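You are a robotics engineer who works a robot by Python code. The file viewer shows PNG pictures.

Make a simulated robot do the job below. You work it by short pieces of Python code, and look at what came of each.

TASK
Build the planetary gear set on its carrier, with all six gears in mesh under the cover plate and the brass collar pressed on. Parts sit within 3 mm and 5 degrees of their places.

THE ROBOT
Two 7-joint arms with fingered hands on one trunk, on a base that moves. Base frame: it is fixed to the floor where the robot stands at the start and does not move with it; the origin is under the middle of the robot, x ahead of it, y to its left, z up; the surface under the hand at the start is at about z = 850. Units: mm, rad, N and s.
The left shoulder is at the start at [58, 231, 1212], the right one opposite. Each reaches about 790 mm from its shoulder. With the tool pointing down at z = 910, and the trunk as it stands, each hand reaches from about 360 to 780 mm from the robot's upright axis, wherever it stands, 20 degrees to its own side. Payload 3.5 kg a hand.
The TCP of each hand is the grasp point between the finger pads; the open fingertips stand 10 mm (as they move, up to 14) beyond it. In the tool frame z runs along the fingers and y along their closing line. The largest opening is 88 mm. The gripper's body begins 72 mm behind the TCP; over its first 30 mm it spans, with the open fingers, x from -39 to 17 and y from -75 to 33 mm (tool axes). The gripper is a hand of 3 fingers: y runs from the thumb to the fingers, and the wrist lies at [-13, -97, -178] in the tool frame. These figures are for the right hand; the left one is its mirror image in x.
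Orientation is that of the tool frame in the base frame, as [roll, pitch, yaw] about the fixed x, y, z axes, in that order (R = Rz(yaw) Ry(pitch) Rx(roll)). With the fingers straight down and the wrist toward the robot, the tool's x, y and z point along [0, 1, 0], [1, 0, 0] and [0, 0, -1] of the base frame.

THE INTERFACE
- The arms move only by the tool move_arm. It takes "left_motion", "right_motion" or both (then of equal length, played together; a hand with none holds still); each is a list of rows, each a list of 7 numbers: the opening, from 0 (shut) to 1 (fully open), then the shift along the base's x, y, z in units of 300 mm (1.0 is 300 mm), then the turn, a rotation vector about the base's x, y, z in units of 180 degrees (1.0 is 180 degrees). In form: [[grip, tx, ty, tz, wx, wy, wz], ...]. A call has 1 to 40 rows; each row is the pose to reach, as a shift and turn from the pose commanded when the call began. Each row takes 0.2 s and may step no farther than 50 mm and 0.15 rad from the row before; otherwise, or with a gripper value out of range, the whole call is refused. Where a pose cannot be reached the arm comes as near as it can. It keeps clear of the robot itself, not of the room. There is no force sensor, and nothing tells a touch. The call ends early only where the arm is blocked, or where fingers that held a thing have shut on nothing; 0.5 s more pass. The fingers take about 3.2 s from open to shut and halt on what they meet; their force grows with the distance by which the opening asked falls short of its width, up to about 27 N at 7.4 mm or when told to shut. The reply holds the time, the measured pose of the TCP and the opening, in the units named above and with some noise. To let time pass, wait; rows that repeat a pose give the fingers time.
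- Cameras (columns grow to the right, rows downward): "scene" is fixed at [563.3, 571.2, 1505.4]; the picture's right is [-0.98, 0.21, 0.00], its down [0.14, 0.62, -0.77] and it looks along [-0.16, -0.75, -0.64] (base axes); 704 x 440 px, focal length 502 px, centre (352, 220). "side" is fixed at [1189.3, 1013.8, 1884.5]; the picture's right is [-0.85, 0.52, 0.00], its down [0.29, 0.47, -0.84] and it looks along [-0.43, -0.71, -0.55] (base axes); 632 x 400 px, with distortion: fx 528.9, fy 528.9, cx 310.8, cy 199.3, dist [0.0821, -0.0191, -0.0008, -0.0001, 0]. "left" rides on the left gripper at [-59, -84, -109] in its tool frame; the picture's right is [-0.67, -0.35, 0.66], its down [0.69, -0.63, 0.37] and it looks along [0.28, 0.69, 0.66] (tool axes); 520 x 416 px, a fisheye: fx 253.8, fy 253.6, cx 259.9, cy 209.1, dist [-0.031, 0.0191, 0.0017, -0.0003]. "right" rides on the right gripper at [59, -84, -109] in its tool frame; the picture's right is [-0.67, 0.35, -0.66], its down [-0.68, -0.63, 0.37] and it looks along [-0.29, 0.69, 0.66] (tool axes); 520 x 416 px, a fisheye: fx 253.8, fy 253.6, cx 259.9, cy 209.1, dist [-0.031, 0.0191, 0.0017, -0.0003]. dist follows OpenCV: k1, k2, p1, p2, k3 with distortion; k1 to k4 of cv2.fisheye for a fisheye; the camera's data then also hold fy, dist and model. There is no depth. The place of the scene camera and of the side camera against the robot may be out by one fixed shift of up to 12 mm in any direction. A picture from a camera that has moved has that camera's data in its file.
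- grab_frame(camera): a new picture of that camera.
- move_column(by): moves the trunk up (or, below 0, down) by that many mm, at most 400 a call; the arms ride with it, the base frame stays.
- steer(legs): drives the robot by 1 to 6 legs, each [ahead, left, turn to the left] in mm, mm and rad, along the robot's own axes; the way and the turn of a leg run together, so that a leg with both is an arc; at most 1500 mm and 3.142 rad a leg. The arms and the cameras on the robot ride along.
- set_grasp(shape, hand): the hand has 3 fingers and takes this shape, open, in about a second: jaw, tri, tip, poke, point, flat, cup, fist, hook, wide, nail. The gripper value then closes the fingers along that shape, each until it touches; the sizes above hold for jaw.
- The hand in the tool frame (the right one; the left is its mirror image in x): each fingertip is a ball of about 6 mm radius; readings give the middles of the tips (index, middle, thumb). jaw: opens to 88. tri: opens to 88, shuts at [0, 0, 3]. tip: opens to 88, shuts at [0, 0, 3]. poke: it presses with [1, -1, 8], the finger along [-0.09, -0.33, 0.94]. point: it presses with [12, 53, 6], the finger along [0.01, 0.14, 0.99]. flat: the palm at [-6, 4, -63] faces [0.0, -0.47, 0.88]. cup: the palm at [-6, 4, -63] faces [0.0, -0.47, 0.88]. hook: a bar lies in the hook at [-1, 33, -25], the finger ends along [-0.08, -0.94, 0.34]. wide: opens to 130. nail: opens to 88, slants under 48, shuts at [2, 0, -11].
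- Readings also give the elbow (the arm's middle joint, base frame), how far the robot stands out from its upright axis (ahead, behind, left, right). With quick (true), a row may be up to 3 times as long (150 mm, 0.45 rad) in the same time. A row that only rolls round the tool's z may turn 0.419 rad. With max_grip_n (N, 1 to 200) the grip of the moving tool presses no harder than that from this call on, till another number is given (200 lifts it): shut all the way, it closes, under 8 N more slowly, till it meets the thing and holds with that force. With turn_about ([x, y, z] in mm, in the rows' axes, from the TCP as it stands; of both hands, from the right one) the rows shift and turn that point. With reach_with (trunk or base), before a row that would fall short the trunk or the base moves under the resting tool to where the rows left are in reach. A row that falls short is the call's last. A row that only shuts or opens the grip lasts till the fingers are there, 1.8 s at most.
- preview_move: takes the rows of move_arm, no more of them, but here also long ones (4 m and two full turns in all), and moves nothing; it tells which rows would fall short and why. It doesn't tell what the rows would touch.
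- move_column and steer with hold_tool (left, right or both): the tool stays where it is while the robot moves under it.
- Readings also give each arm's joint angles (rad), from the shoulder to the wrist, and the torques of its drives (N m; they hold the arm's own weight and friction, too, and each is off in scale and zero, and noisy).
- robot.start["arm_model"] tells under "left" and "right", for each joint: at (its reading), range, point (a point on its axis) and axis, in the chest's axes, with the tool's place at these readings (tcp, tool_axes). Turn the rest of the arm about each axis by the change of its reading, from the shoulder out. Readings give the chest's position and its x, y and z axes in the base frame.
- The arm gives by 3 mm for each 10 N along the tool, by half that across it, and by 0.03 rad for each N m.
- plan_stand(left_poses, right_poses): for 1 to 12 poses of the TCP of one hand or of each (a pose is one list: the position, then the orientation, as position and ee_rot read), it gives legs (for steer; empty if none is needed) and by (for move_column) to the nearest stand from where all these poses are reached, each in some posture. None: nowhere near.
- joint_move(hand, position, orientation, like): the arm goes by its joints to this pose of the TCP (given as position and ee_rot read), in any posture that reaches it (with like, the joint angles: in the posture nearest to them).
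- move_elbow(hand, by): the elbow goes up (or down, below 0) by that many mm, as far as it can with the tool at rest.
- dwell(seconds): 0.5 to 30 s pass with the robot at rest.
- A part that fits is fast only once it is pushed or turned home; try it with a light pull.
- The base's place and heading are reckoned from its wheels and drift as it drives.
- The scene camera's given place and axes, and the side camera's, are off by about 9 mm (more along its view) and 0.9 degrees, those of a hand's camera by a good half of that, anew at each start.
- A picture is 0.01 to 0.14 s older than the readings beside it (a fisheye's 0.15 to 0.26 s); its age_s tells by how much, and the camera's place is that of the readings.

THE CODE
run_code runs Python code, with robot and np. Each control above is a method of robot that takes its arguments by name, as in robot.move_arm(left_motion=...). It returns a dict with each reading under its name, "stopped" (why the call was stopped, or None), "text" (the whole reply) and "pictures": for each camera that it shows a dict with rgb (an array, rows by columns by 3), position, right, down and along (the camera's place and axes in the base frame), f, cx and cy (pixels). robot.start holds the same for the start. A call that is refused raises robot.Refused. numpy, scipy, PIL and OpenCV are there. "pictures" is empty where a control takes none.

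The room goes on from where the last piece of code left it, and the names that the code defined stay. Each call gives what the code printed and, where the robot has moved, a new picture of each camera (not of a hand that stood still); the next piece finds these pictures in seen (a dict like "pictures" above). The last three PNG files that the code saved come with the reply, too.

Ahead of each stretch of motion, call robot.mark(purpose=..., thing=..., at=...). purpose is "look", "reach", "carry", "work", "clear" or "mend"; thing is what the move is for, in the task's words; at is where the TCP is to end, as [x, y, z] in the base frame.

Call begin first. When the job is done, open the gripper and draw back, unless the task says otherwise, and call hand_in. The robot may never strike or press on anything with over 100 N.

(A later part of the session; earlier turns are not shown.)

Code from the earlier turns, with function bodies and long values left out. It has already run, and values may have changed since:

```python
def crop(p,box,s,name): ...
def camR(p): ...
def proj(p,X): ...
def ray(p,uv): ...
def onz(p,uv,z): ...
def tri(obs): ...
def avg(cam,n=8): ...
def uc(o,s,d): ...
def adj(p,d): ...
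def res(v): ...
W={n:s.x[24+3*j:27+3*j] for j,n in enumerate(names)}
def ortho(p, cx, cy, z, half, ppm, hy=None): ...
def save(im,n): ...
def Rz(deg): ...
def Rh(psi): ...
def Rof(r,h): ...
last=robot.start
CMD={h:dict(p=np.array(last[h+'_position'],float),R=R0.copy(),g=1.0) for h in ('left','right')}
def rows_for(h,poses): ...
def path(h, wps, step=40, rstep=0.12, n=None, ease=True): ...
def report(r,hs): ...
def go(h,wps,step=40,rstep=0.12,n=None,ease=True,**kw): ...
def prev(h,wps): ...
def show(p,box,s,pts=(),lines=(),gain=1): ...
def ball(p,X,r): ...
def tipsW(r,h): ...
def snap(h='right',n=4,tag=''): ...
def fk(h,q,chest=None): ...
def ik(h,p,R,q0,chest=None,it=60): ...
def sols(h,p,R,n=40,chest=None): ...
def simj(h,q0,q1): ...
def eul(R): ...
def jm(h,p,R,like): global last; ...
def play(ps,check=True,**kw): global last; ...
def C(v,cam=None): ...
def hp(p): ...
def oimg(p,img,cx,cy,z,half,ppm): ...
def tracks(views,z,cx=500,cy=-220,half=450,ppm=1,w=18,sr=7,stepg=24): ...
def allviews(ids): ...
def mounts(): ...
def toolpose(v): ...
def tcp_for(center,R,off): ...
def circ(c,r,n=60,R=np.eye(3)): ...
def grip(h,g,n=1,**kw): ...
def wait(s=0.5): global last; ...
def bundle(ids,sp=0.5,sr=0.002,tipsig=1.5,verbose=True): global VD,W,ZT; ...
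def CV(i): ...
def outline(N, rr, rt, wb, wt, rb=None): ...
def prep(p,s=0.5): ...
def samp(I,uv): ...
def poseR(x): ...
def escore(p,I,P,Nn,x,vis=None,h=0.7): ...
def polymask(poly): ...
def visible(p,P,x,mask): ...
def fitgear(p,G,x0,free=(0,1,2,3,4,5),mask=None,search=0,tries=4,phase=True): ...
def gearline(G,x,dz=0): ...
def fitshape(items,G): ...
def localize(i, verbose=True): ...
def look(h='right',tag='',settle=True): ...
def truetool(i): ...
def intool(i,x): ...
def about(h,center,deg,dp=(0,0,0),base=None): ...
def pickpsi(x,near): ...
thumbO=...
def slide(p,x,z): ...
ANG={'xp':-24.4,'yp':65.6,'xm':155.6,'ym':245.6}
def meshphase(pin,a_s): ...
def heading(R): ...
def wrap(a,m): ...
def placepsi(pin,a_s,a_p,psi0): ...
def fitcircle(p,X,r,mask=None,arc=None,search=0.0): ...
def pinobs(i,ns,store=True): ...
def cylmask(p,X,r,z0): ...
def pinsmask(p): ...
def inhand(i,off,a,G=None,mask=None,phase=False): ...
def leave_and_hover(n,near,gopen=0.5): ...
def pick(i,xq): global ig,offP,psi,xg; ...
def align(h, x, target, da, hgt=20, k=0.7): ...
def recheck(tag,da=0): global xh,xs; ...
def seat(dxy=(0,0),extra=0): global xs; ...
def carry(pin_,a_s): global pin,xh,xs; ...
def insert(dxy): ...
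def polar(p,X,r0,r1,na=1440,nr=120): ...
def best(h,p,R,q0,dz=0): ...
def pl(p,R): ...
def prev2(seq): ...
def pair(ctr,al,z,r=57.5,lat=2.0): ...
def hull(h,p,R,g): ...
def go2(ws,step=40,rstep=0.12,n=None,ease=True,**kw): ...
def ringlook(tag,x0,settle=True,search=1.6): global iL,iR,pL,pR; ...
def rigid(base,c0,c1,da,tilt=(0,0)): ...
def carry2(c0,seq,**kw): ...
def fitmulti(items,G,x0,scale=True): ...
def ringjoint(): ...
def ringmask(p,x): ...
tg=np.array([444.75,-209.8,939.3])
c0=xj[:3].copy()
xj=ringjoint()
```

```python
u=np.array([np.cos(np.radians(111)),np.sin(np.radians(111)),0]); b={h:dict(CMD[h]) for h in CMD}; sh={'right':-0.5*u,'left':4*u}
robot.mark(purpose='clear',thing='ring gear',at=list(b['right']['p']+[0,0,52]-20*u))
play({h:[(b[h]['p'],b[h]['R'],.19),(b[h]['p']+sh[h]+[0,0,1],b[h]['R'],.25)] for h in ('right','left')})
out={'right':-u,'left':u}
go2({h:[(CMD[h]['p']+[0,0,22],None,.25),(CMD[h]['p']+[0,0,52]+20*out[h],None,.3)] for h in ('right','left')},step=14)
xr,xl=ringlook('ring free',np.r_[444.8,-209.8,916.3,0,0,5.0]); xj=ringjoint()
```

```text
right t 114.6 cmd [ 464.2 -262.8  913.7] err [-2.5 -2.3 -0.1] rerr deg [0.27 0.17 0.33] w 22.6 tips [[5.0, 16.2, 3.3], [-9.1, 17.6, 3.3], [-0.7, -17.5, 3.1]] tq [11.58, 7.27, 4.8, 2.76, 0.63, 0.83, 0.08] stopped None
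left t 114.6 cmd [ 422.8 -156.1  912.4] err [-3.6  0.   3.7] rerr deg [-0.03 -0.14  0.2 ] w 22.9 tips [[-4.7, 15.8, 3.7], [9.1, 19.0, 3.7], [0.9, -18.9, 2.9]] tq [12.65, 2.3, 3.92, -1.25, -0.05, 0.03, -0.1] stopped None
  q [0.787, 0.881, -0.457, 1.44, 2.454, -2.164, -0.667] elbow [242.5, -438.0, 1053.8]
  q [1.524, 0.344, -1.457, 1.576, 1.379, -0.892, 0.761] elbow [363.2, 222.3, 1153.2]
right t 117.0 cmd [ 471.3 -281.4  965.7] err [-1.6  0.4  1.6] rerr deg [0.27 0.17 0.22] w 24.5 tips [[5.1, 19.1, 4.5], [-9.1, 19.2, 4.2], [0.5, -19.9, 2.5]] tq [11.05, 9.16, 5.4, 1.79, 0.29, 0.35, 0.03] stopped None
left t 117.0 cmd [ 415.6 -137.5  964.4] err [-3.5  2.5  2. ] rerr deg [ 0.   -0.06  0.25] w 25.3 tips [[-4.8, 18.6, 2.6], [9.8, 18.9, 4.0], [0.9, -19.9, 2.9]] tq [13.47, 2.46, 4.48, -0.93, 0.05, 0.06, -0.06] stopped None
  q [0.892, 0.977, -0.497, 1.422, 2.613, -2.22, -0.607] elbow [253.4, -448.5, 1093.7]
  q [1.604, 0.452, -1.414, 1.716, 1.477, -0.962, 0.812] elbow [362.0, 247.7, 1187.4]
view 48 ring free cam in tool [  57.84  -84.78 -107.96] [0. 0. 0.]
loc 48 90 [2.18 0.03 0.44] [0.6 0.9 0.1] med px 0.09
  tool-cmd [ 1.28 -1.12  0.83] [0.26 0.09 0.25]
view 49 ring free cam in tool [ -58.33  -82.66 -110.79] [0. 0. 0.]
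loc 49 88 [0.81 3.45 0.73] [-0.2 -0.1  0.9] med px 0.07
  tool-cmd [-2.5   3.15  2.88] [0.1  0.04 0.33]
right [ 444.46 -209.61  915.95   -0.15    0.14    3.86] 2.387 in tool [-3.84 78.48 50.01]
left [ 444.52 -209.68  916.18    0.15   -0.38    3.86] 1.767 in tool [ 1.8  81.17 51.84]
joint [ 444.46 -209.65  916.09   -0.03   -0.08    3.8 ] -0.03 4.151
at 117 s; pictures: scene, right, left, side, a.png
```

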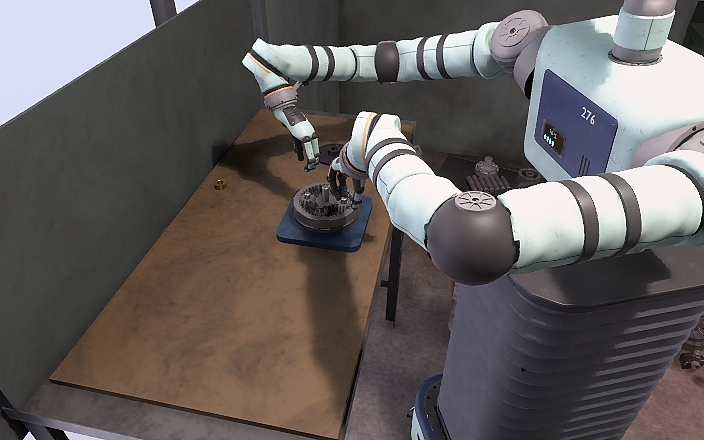

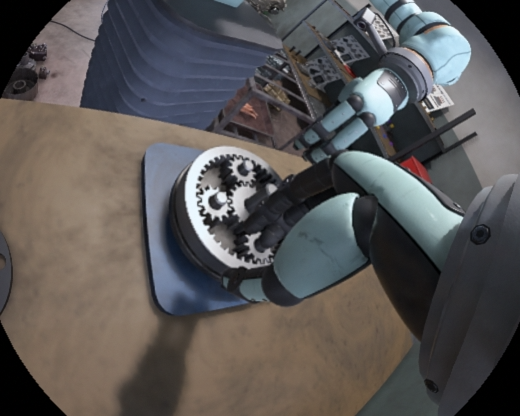

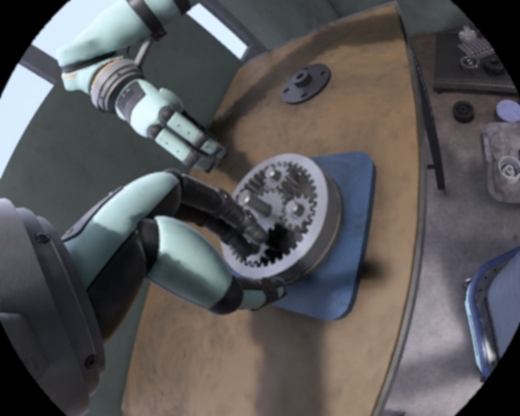

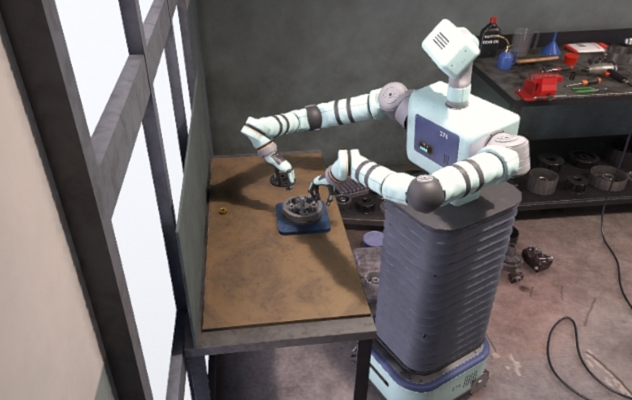

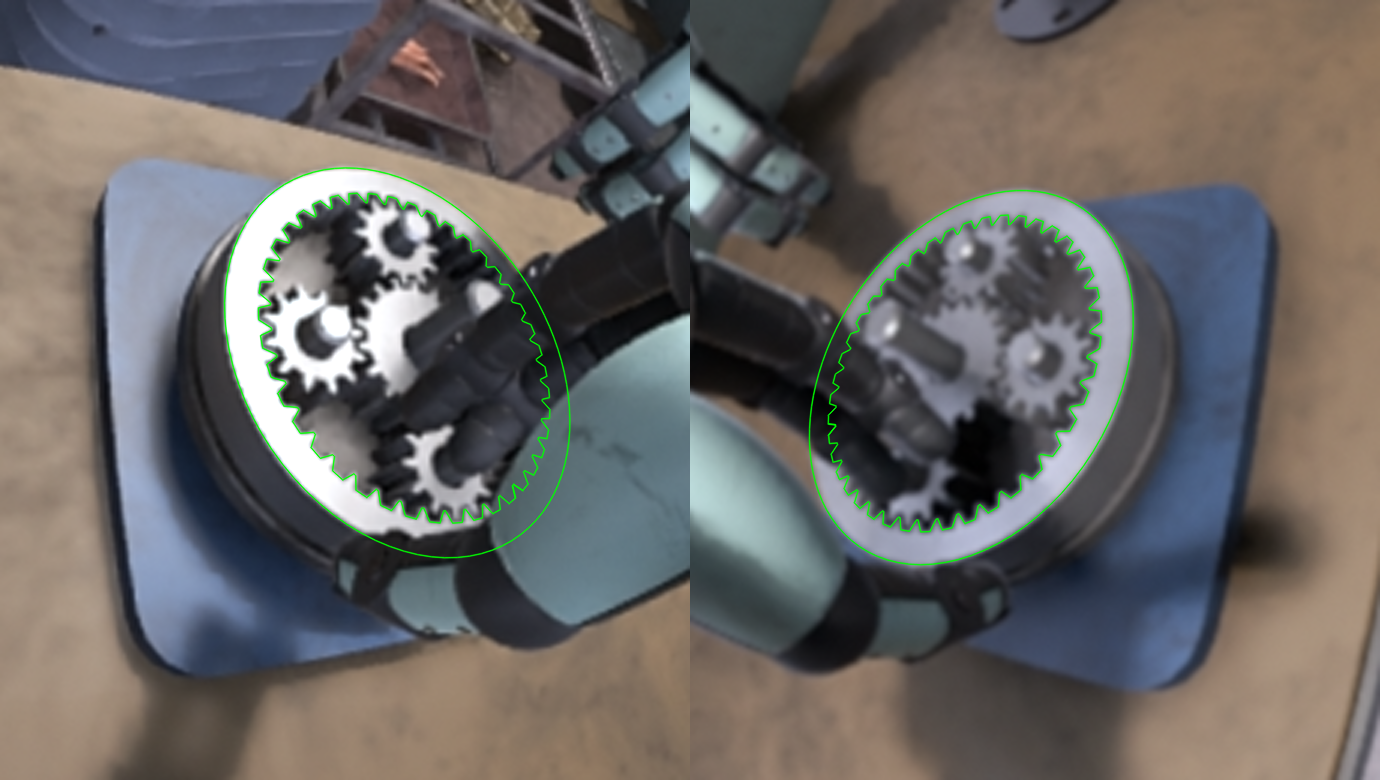

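```python
hub=W['hub'].copy(); g=tcp_for(hub,Rh(25),(-2,-0.8,-2.5))
robot.mark(purpose='reach',thing='cover plate',at=list(g))
go2({'right':[((435,-365,975),75,.5),(g+[0,0,38],25,.58)],'left':[((385,-25,990),-65,.8)]},step=40)
iP,pP=look('left','parked'); i,p=look('right','above cover',False)
ZC=868.2
save(np.vstack([np.hstack([ortho(q,hub[0],hub[1],z,56,4)*1.7 for q in (p,CV(22),CV(2))]) for z in (ZC,882)]),'a.png')
S2=C(avg('scene',8),'scene')
save(np.hstack([show(S2,(285,170,365,245),9,gain=1.3),show(pP,(200,95,335,230),5,gain=1.2)]),'b.png')
save(show(p,(130,190,320,370),6,gain=1.6),'c.png')
```

```text
right t 121.1 cmd [ 381.4 -454.9  917.4] err [-0.4 -0.  -0.5] rerr deg [ 0.35  0.06 -0.18] w 50.9 tips [[5.0, 31.2, 3.6], [-8.5, 31.0, 4.0], [0.3, -32.5, 3.2]] tq [3.38, 11.92, 5.49, 1.76, 0.05, 0.4, 0.1] stopped None
left t 121.1 cmd [385. -25. 990.] err [-2.9  2.   0.9] rerr deg [ 0.11 -0.01  0.04] w 71.3 tips [[-4.7, 40.4, 4.0], [8.5, 41.5, 4.6], [-0.3, -42.6, 2.8]] tq [12.06, 3.27, 4.44, -0.68, 0.07, 0.13, -0.07] stopped None
  q [-0.216, 1.161, 0.321, 1.927, 1.765, -1.264, 0.024] elbow [11.2, -523.1, 1073.4]
  q [1.578, 0.833, -1.407, 2.14, 1.436, -1.012, 0.935] elbow [336.0, 355.3, 1216.8]
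view 50 parked cam in tool [ -59.28  -84.27 -111.87] [0. 0. 0.]
loc 50 34 [0.92 2.58 0.74] [ 1.  -0.8  1.1] med px 0.07
  tool-cmd [-2.71  2.98  2.55] [0.14 0.15 0.23]
view 51 above cover cam in tool [  58.87  -83.05 -109.86] [0. 0. 0.]
loc 51 68 [ 0.32 -0.84 -0.28] [ 0.6 -1.  -1.4] med px 0.05
  tool-cmd [0.02 0.54 0.13] [ 0.36  0.02 -0.15]
at 122 s; pictures: scene, right, left, side, a.png, b.png, c.png
```

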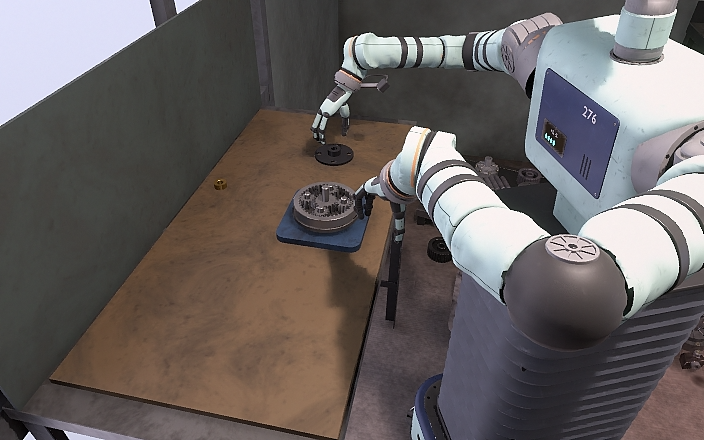

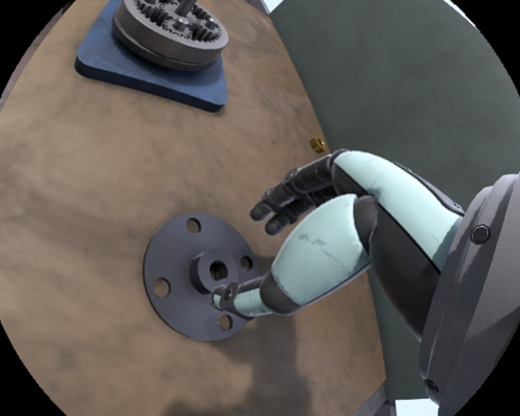

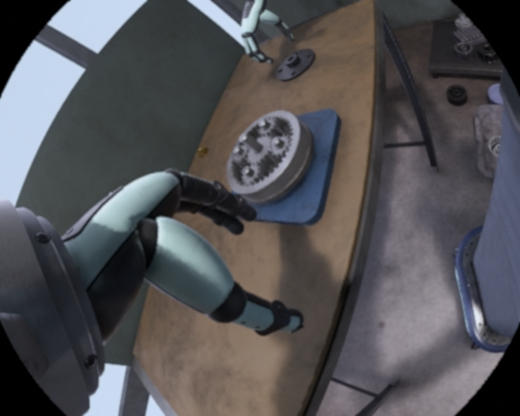

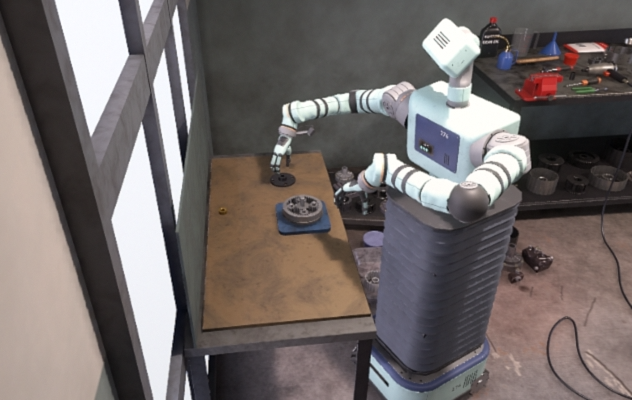

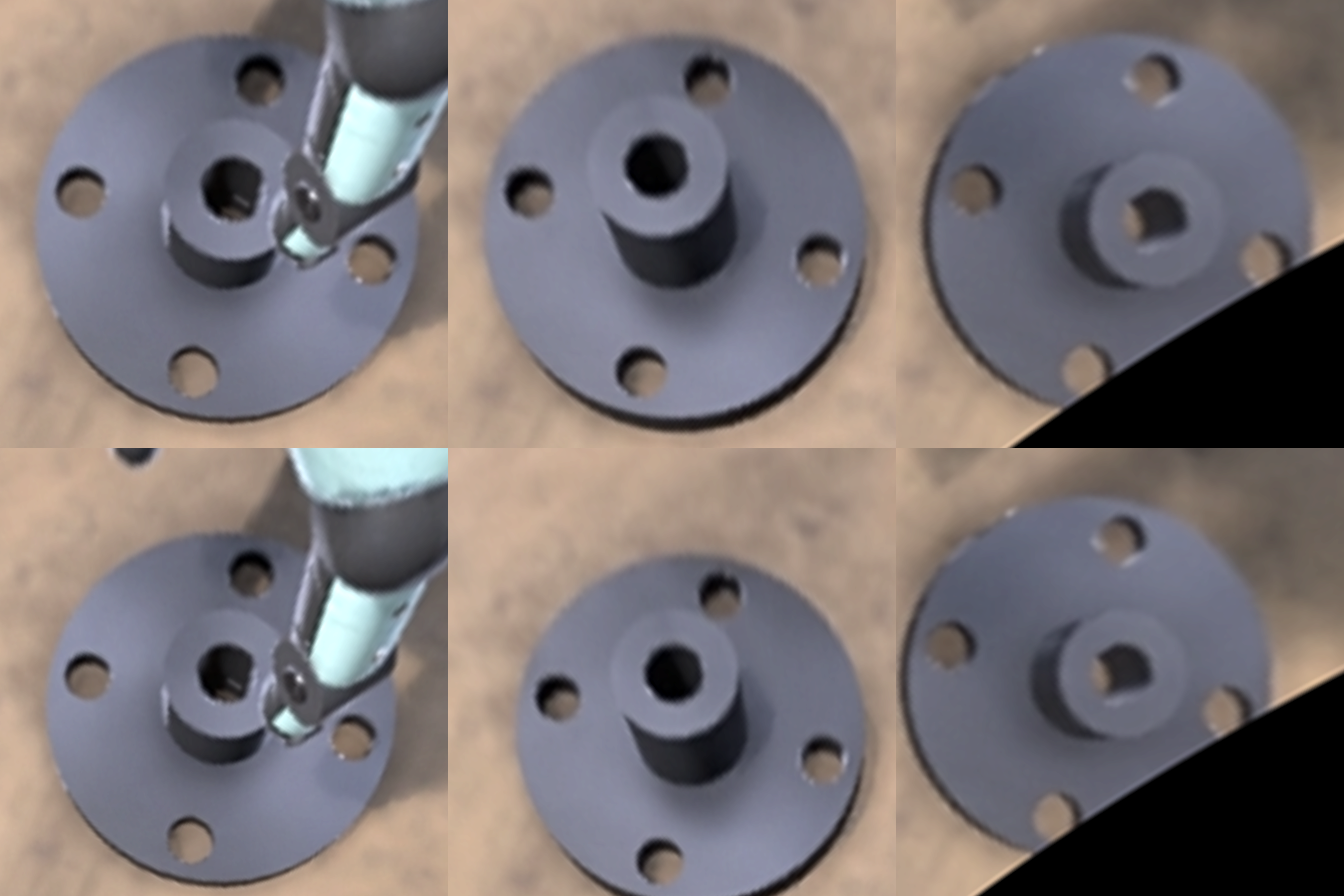

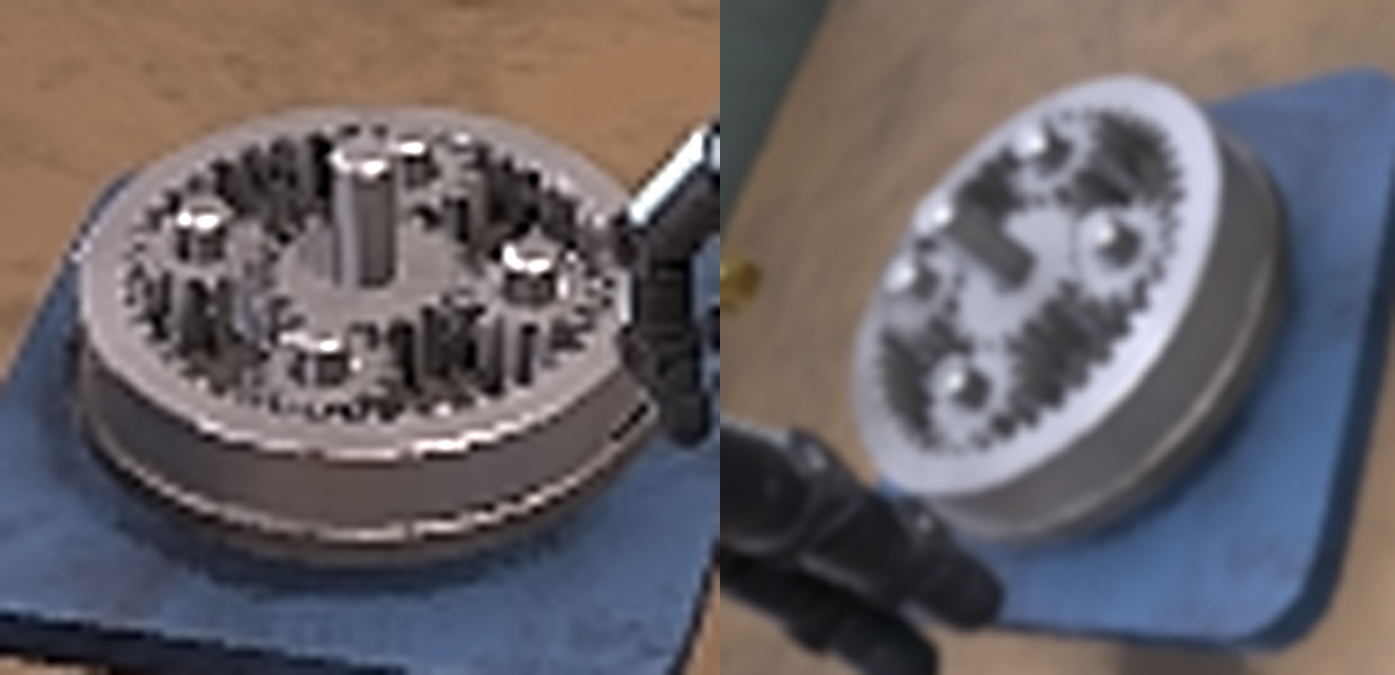

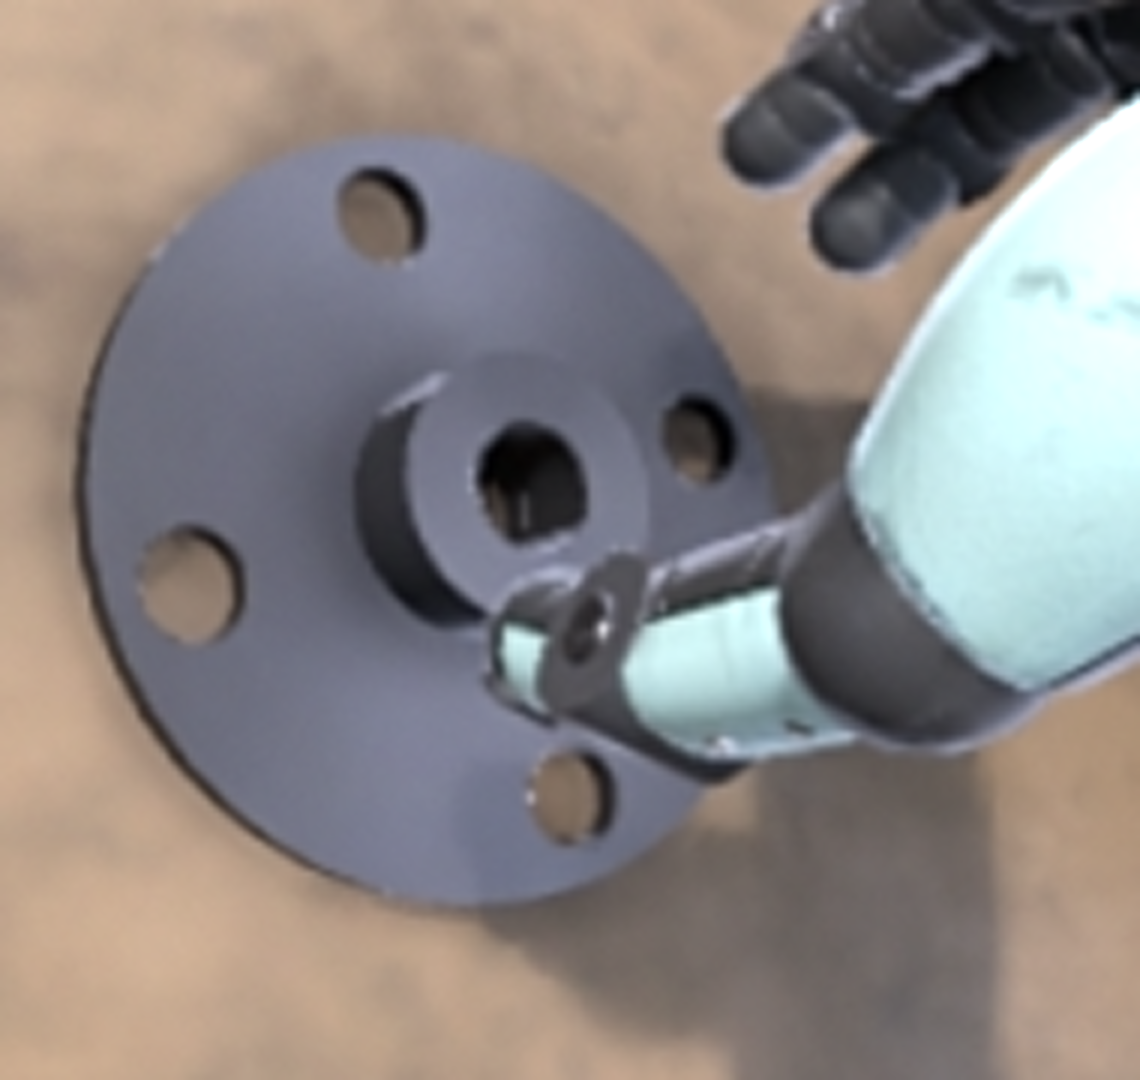

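```python
def ring_pts(cx,cy,z,r,ds=1.3):
    m=int(2*np.pi*r/ds); a=np.arange(m)*2*np.pi/m; n=np.c_[np.cos(a),np.sin(a),0*a]; return n*r+[cx,cy,z],n
COV=dict(ro=47.6,rh=6.3,pc=37.4,rb=7.2,hub=15.7,hh=14.0)
def covcircs(k=None):
    k=k or COV; return [(0,0,0,k['ro'],2.2)]+[(k['pc']*np.cos(a),k['pc']*np.sin(a),0,k['rh'],1.2) for a in np.arange(4)*np.pi/2]
_outline=outline
def outline(*G):
    if G[0]==4:
        L=[ring_pts(*q) for q in covcircs()]; return np.vstack([l[0] for l in L]),np.vstack([l[1] for l in L])
    return _outline(*G)
GC=(4,40.)
def covlines(x): R=poseR(x); return [circ(x[:3]+R@q[:3],q[3],90,R) for q in map(np.array,covcircs())]+[circ(x[:3]+R@[0,0,COV['hh']],r,60,R) for r in (COV['hub'],COV['rb'])]
def hubmask(p,x): return cylmask(p,x[:3]+[0,0,14],17,x[2])
xc0=np.r_[hub[:2],ZC,0,0,-12.7]
for q in (p,CV(22)):
    m=np.maximum(thumbO,hubmask(q,xc0)); print('outer',fitcircle(q,xc0[:3],47.6,m,search=1))
    for a in range(4): print('  hole',fitcircle(q,xc0[:3]+Rz(-12.7+90*a)@[37.4,0,0],6.2,m,search=1.5))
xc,s=fitgear(p,GC,xc0,(0,1,5),np.maximum(thumbO,hubmask(p,xc0)),search=1.6,phase=False,tries=2); print(xc,s)
print(fitmulti([(q,np.maximum(thumbO,hubmask(q,xc0))) for q in (p,CV(22))],GC,xc))
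save(show(p,(130,190,320,370),5,[],covlines(xc),gain=1.6),'a.png')
g=tcp_for(xc[:3]+[0,0,14],Rh(25),(-2,-0.8,-3.0))
robot.mark(purpose='reach',thing='cover plate',at=list(g))
go('right',[(g+[0,0,18],25,.56),(g,25,.54)],step=12)
grip('right',0.0,max_grip_n=18)
ig,pg=look('right','cover gripped',False)
handC=polymask([[(216,280),(226,266),(243,265),(236,245),(240,225),(258,198),(285,172),(335,148),(400,160),(520,200),(520,416),(400,330),(280,315),(240,308),(220,295)]])
mC=np.maximum(handC,hubmask(pg,xc))
xg,s=fitgear(pg,GC,xc,(0,1,5),mC,search=2.4,phase=False,tries=2); print(xg,s,fitgear(pg,GC,xg,mask=mC,phase=False,tries=2)); offC=intool(ig,xg); print(offC)
save(show(pg,(130,160,340,370),5,[],covlines(xg),gain=1.6),'b.png')
```

```text
outer (array([ 380.956, -457.756,  868.2  ]), np.float64(47.75263452027057), np.float64(1.335329294204712))
  hole (array([ 417.263, -466.091,  868.2  ]), np.float64(5.908882509914551), np.float64(1.875266671180725))
  hole (array([ 389.296, -421.197,  868.2  ]), np.float64(6.180799377877178), np.float64(1.859731674194336))
  hole (array([ 344.575, -449.293,  868.2  ]), np.float64(6.329091525670112), np.float64(1.4806747436523438))
  hole (array([ 371.783, -495.015,  868.2  ]), np.float64(6.2), np.float64(nan))
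outer (array([ 380.688, -457.826,  868.2  ]), np.float64(47.77617673687093), np.float64(1.570413589477539))
  hole (array([ 417.477, -465.875,  868.2  ]), np.float64(5.613347873480203), np.float64(1.9038798809051514))
  hole (array([ 389.168, -421.431,  868.2  ]), np.float64(5.892074853983144), np.float64(2.1341941356658936))
  hole (array([ 344.461, -449.382,  868.2  ]), np.float64(6.178801117348289), np.float64(1.9031386375427246))
  hole (array([ 372.355, -494.473,  868.2  ]), np.float64(6.181897037511016), np.float64(1.5956767797470093))
[ 380.894 -457.719  868.2      0.       0.      76.977] 1.501
(array([ 381.172, -457.728,  867.682,    0.167,   -0.272,   77.038]), np.float64(0.1), np.float64(3.181))
right t 122.7 cmd [ 380.8 -455.6  879.2] err [-0.7  0.4  0.4] rerr deg [ 0.48  0.06 -0.12] w 47.6 tips [[5.7, 29.6, 2.4], [-9.2, 30.5, 3.0], [0.4, -30.1, 3.4]] tq [3.03, 11.1, 5.6, 1.86, 0.09, 0.42, 0.03] stopped None
  q [-0.201, 1.087, 0.255, 1.88, 1.693, -1.216, -0.051] elbow [10.1, -511.3, 1050.1]
right t 124.5 cmd [ 380.8 -455.6  879.2] err [-0.9  0.2  0.7] rerr deg [ 0.3   0.18 -0.06] w 22.3 tips [[4.8, 15.4, 2.3], [-8.9, 15.7, 3.1], [-0.1, -22.1, 2.5]] tq [3.12, 11.79, 5.71, 2.15, 0.08, 0.53, 0.08] stopped None
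  q [-0.201, 1.089, 0.257, 1.88, 1.693, -1.218, -0.051] elbow [10.1, -511.3, 1050.1]
view 52 cover gripped cam in tool [  57.2   -83.73 -109.61] [0. 0. 0.]
loc 52 56 [-0.06  0.84 -0.71] [ 1.8 -1.4 -1.1] med px 0.06
  tool-cmd [-0.8   0.28  0.61] [ 0.37  0.   -0.13]
[ 380.801 -457.633  868.2      0.       0.      76.851] 1.58 (array([ 380.705, -457.628,  868.51 ,   -0.058,   -0.176,   76.843]), np.float64(1.586))
[-2.537 -0.27  11.596]
at 124 s; pictures: scene, right, side, a.png, b.png
```

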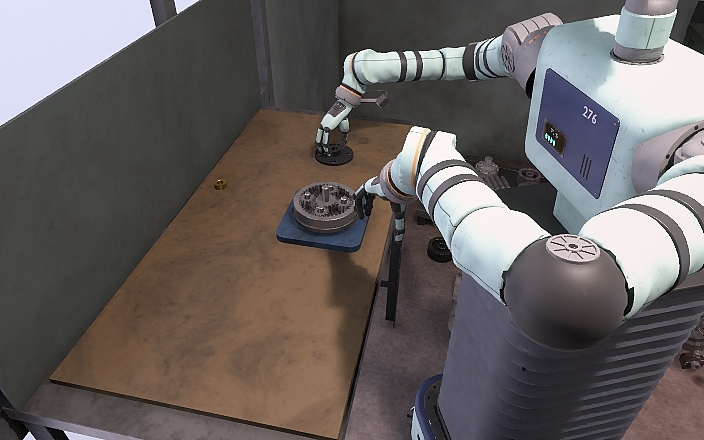

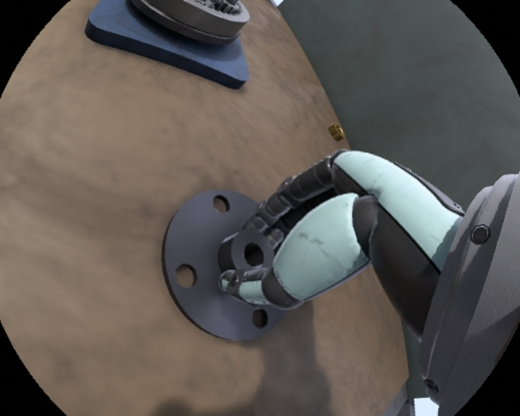

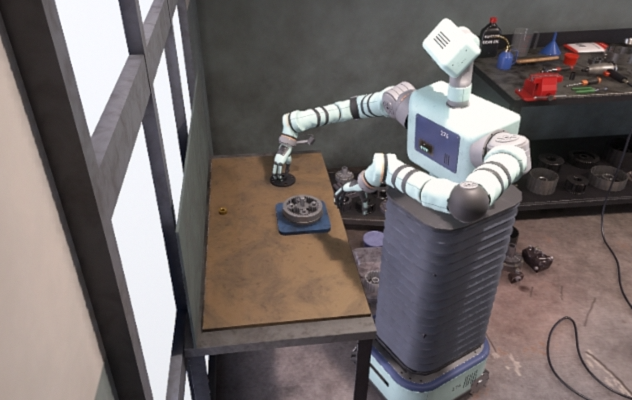

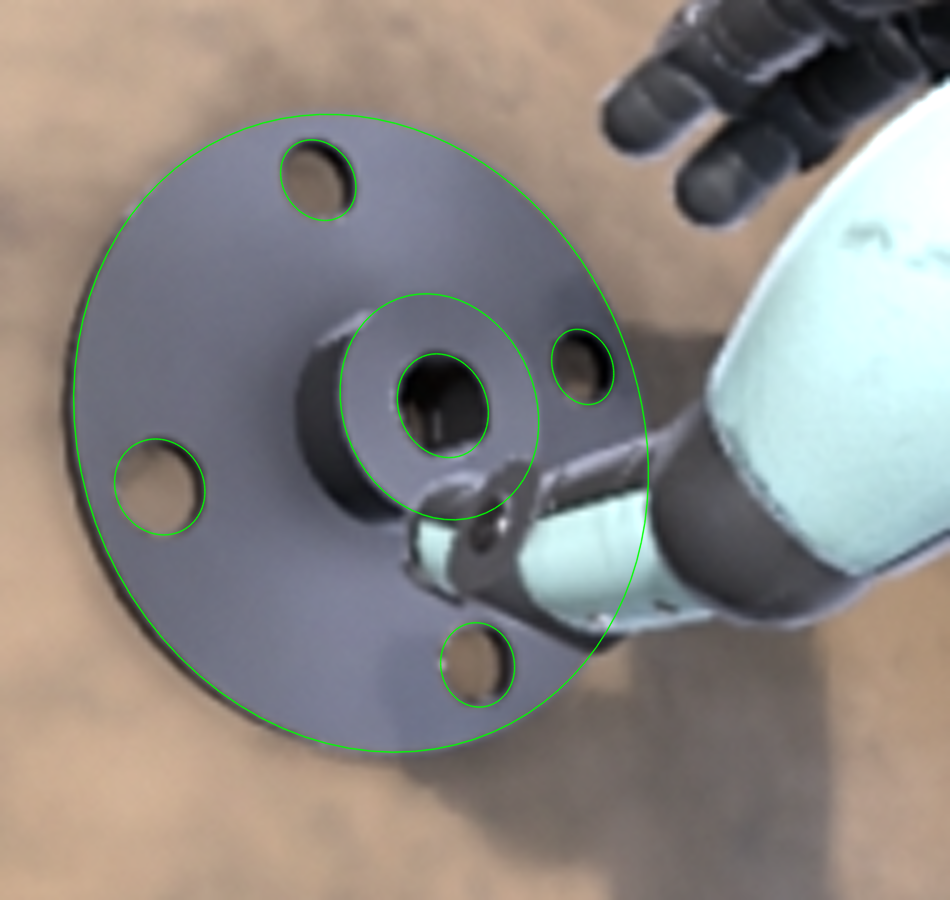

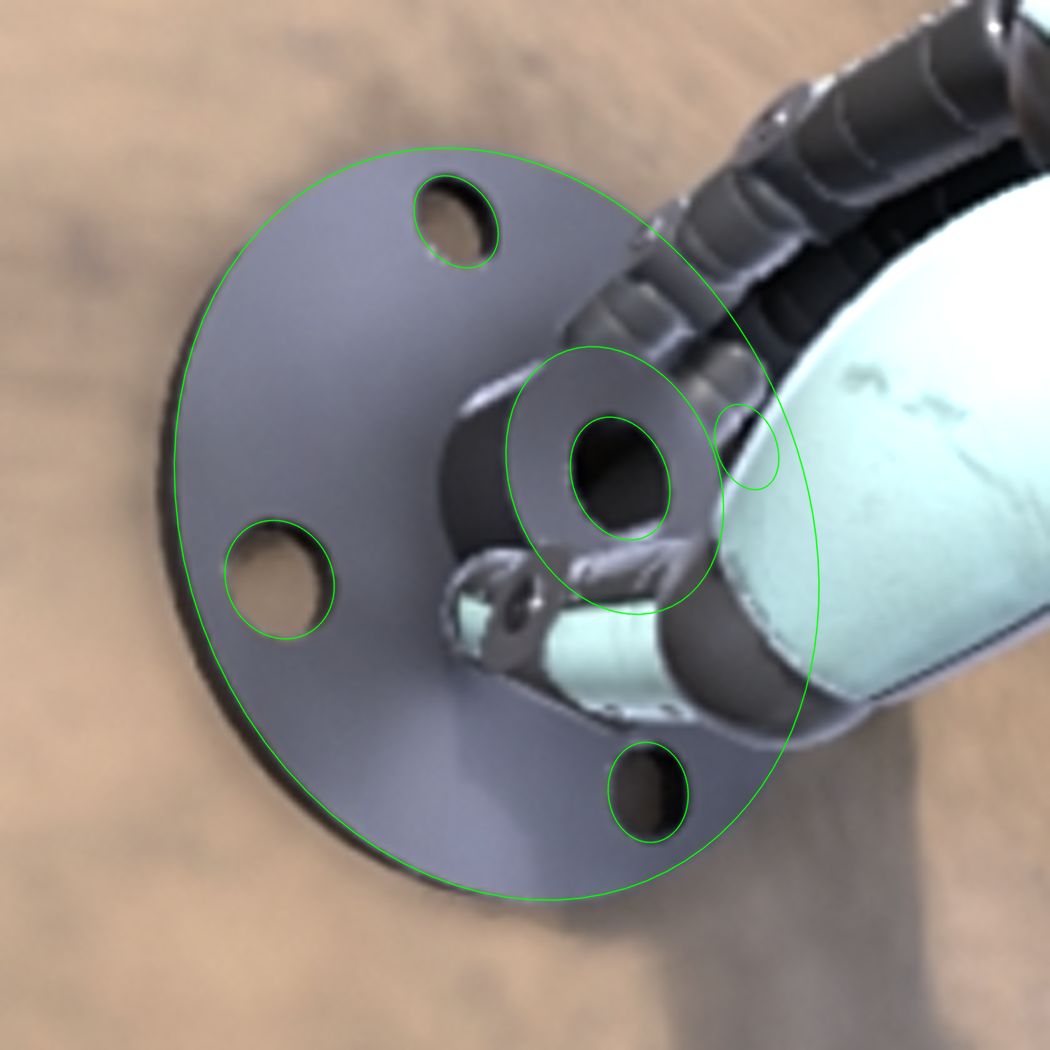

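```python
cc=np.array([444.9,-209.8]); psi2=25+wrap(-24.3-xg[5],90)
t=tcp_for(np.r_[cc,960.5],Rh(psi2),offC)-[0.3,0.2,0.8]; p0=CMD['right']['p']; u=(t-p0)*[1,1,0]; u/=np.linalg.norm(u)
robot.mark(purpose='carry',thing='cover plate',at=list(t-[0,0,38]))
go('right',[(p0+[0,0,30],None,0),(p0+u*50+[0,0,95],22,0),(t-u*50+[0,0,22],psi2,0),(t-u*2+[0,0,13],psi2,0),(t,psi2,0)],step=28)
def covlook(tag,a):
    i,p=look('right',tag); P_,Q_=truetool(i); y=np.r_[P_+Q_@offC,0,0,a]; m=np.maximum(handC,hubmask(p,y))
    x,s=fitgear(p,GC,y,(0,1,5),m,search=1.6,phase=False,tries=1); x,s=fitgear(p,GC,x,mask=m,phase=False); print('pred',y.round(2),'\nfit',x.round(2),s,'in tool',intool(i,x).round(2))
    save(show(p,(120,150,340,380),5,[],covlines(x)+[circ(W[n],4.5) for n in ANG]+[circ(np.r_[444.5,-209.65,916.1],64.7)],gain=1.4),'a.png')
    S2=C(avg('scene',6),'scene'); q=dict(pP); q['rgb']=avg('left',6)['rgb']
    save(np.hstack([show(S2,(285,160,365,235),9,[],covlines(x)[:1],gain=1.4),show(q,(200,75,335,210),5,[],covlines(x)[:1],gain=1.3)]),'b.png'); return x
xc=covlook('cover over',65.7)
```

```text
right t 127.8 cmd [ 444.3 -207.5  971.3] err [-1.3 -1.3 -1.1] rerr deg [ 0.12 -0.01  0.09] w 20.6 tips [[4.8, 15.4, 2.3], [-10.2, 17.4, 3.4], [-0.1, -20.4, 2.8]] tq [9.17, 8.32, 6.72, 1.82, -0.51, 0.38, 0.03] stopped None
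  q [0.677, 1.087, -0.534, 2.281, 1.346, -1.698, 1.363] elbow [202.6, -481.9, 1076.9]
view 53 cover over cam in tool [  58.52  -83.35 -108.23] [0. 0. 0.]
loc 53 142 [0.07 0.31 0.54] [ 0.3  0.2 -1. ] med px 0.04
  tool-cmd [-1.31 -0.31 -1.18] [ 0.2  -0.11  0.03]
pred [ 443.32 -210.27  958.52    0.      0.     65.7 ] 
fit [ 443.31 -209.74  958.49    2.07    0.82   65.25] 1.688 in tool [-2.03 -0.16 11.62]
at 128 s; pictures: scene, right, side, a.png, b.png
```

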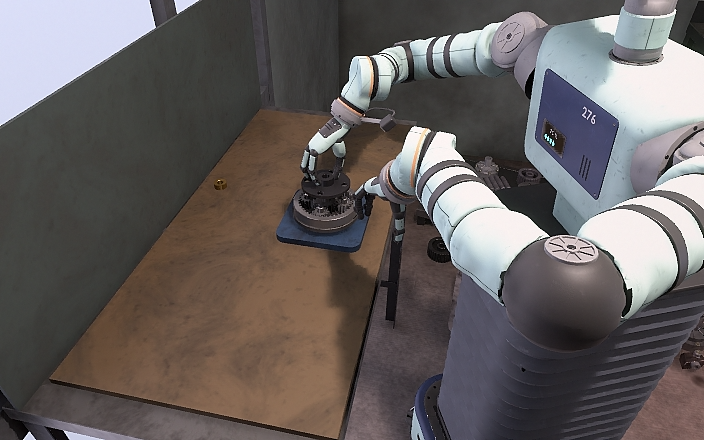

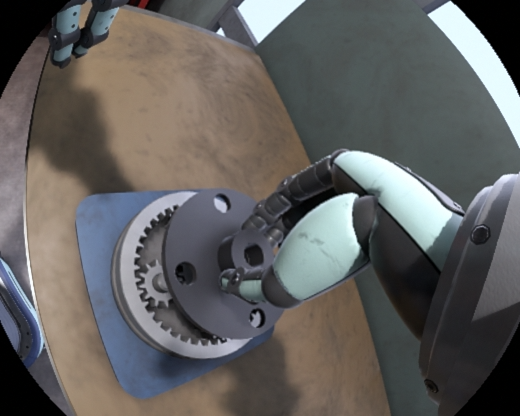

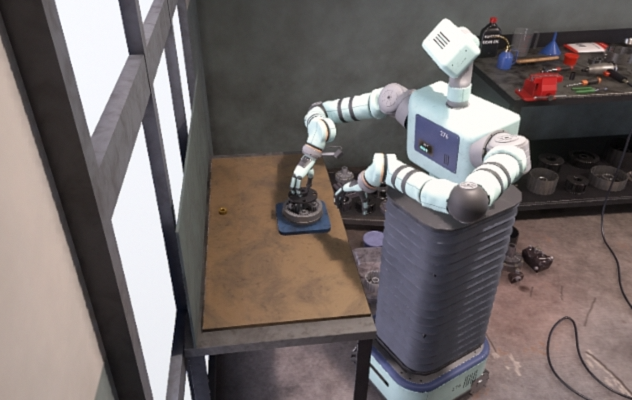

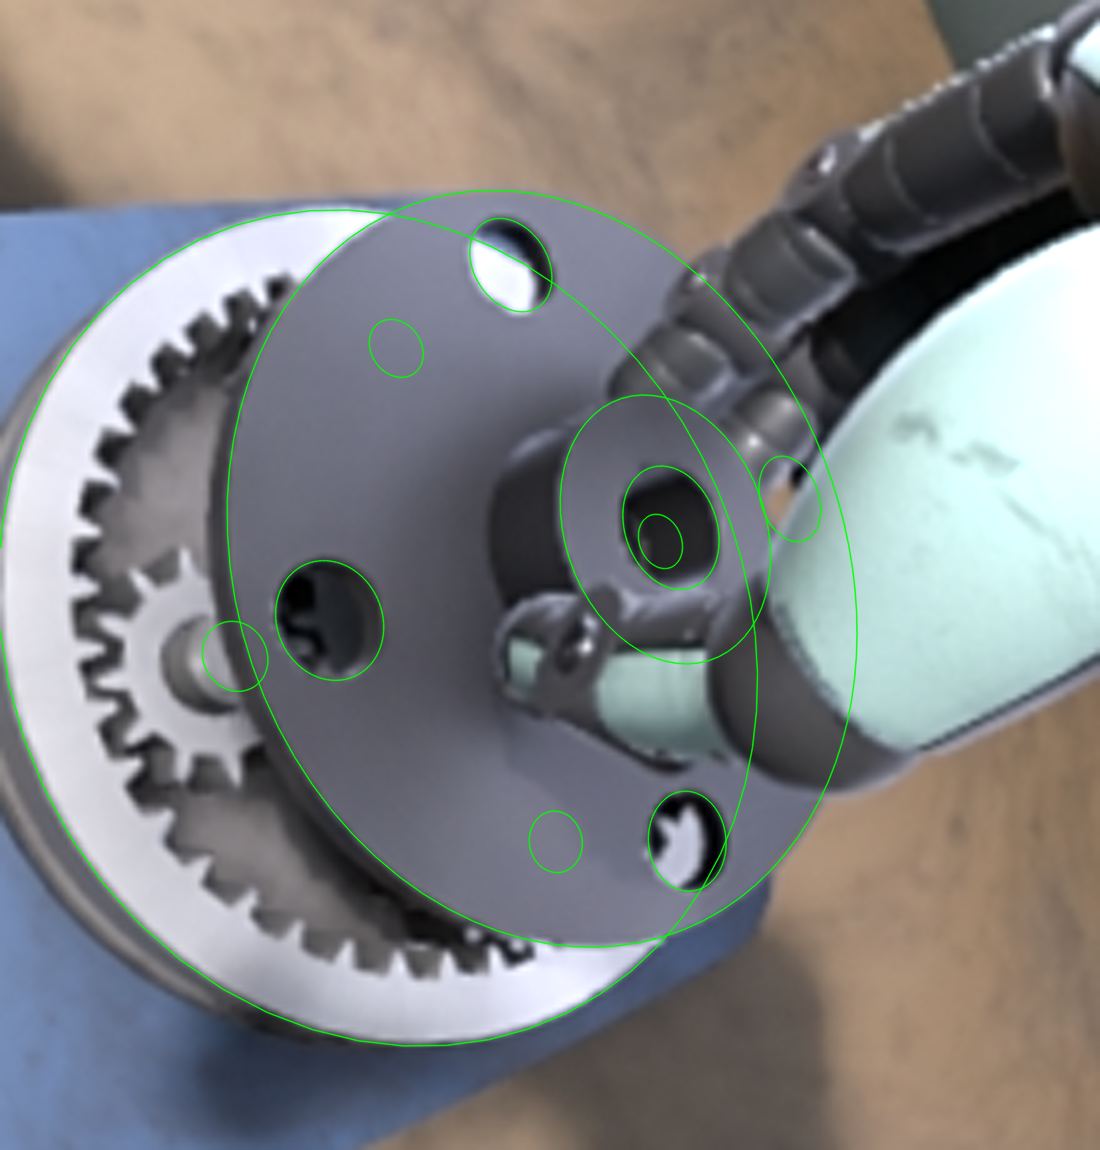

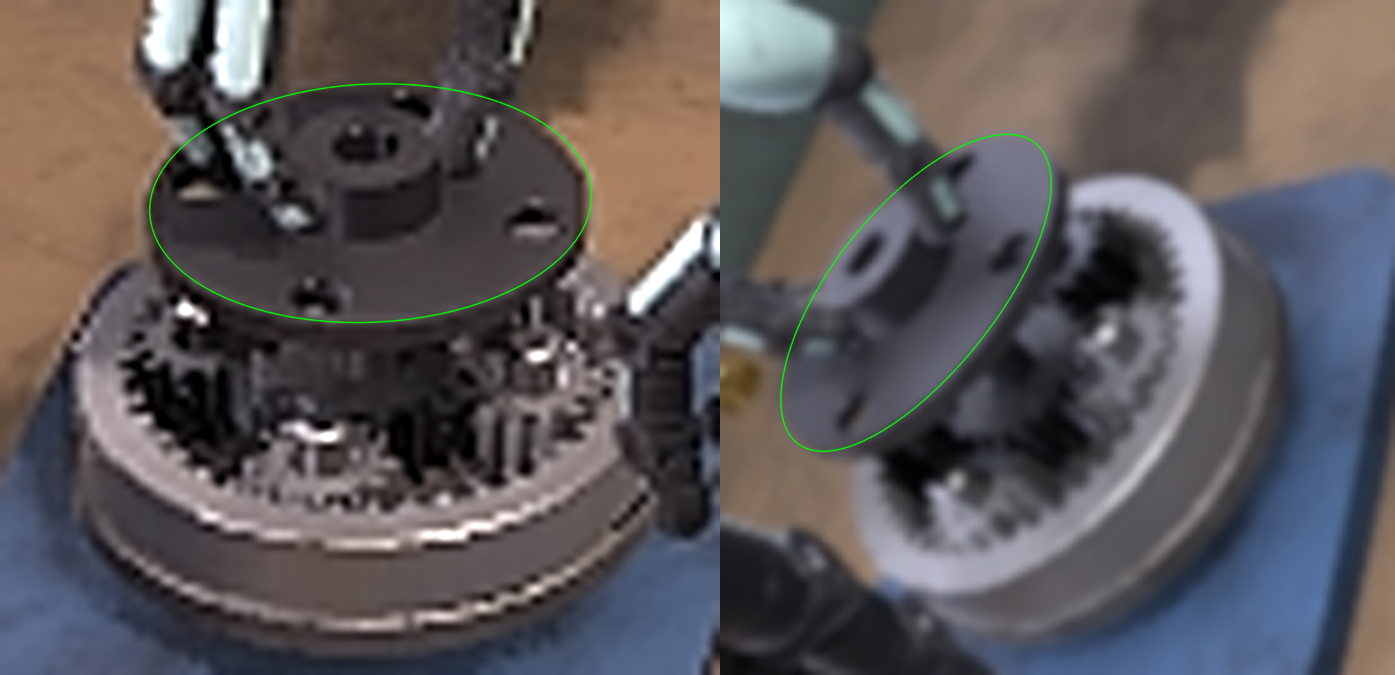

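```python
p1,R1=align('right',xc,np.r_[cc+[-0.4,0],947.8+1.8],65.7-xc[5],hgt=6,k=1.0)
go('right',[(p1,R1,0),(p1+[0,0,-7],R1,0)],step=2.4,ease=False)
assert last['right_position'][2]-CMD['right']['p'][2]<2.6
go('right',[(p1+[0,0,-20.5],R1,0)],step=4.5)
xc=covlook('cover threaded',65.7)
```

```text
shift [ 1.28 -0.27 -2.89] da 0.5
right t 129.8 cmd [ 445.2 -207.1  961.3] err [-0.3 -0.4 -0.9] rerr deg [0.17 0.14 0.1 ] w 20.6 tips [[4.8, 15.4, 2.3], [-10.0, 15.9, 4.0], [1.3, -21.0, 3.3]] tq [9.6, 8.34, 6.69, 1.61, -0.79, 0.11, 0.05] stopped None
  q [0.677, 1.068, -0.564, 2.276, 1.3, -1.71, 1.356] elbow [208.0, -478.7, 1071.7]
right t 130.9 cmd [ 445.2 -207.1  947.8] err [ 0.3 -0.4  0.3] rerr deg [0.17 0.14 0.1 ] w 20.6 tips [[4.8, 15.4, 2.3], [-10.0, 15.9, 4.0], [1.3, -21.0, 3.3]] tq [9.84, 7.39, 6.62, 1.62, -0.72, 0.32, 0.09] stopped None
  q [0.653, 1.051, -0.578, 2.264, 1.253, -1.688, 1.339] elbow [198.6, -473.5, 1065.5]
view 54 cover threaded cam in tool [  59.04  -83.11 -109.53] [0. 0. 0.]
loc 54 124 [-0.5  -1.15  0.14] [1.7 0.1 1. ] med px 0.05
  tool-cmd [-0.39 -0.19  0.43] [ 0.22  0.19 -0.03]
pred [ 445.35 -210.14  936.76    0.      0.     65.7 ] 
fit [ 444.89 -209.51  936.97    0.5     0.33   65.43] 1.774 in tool [-1.82 -0.56 11.36]
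at 131 s; pictures: scene, right, side, a.png, b.png
```

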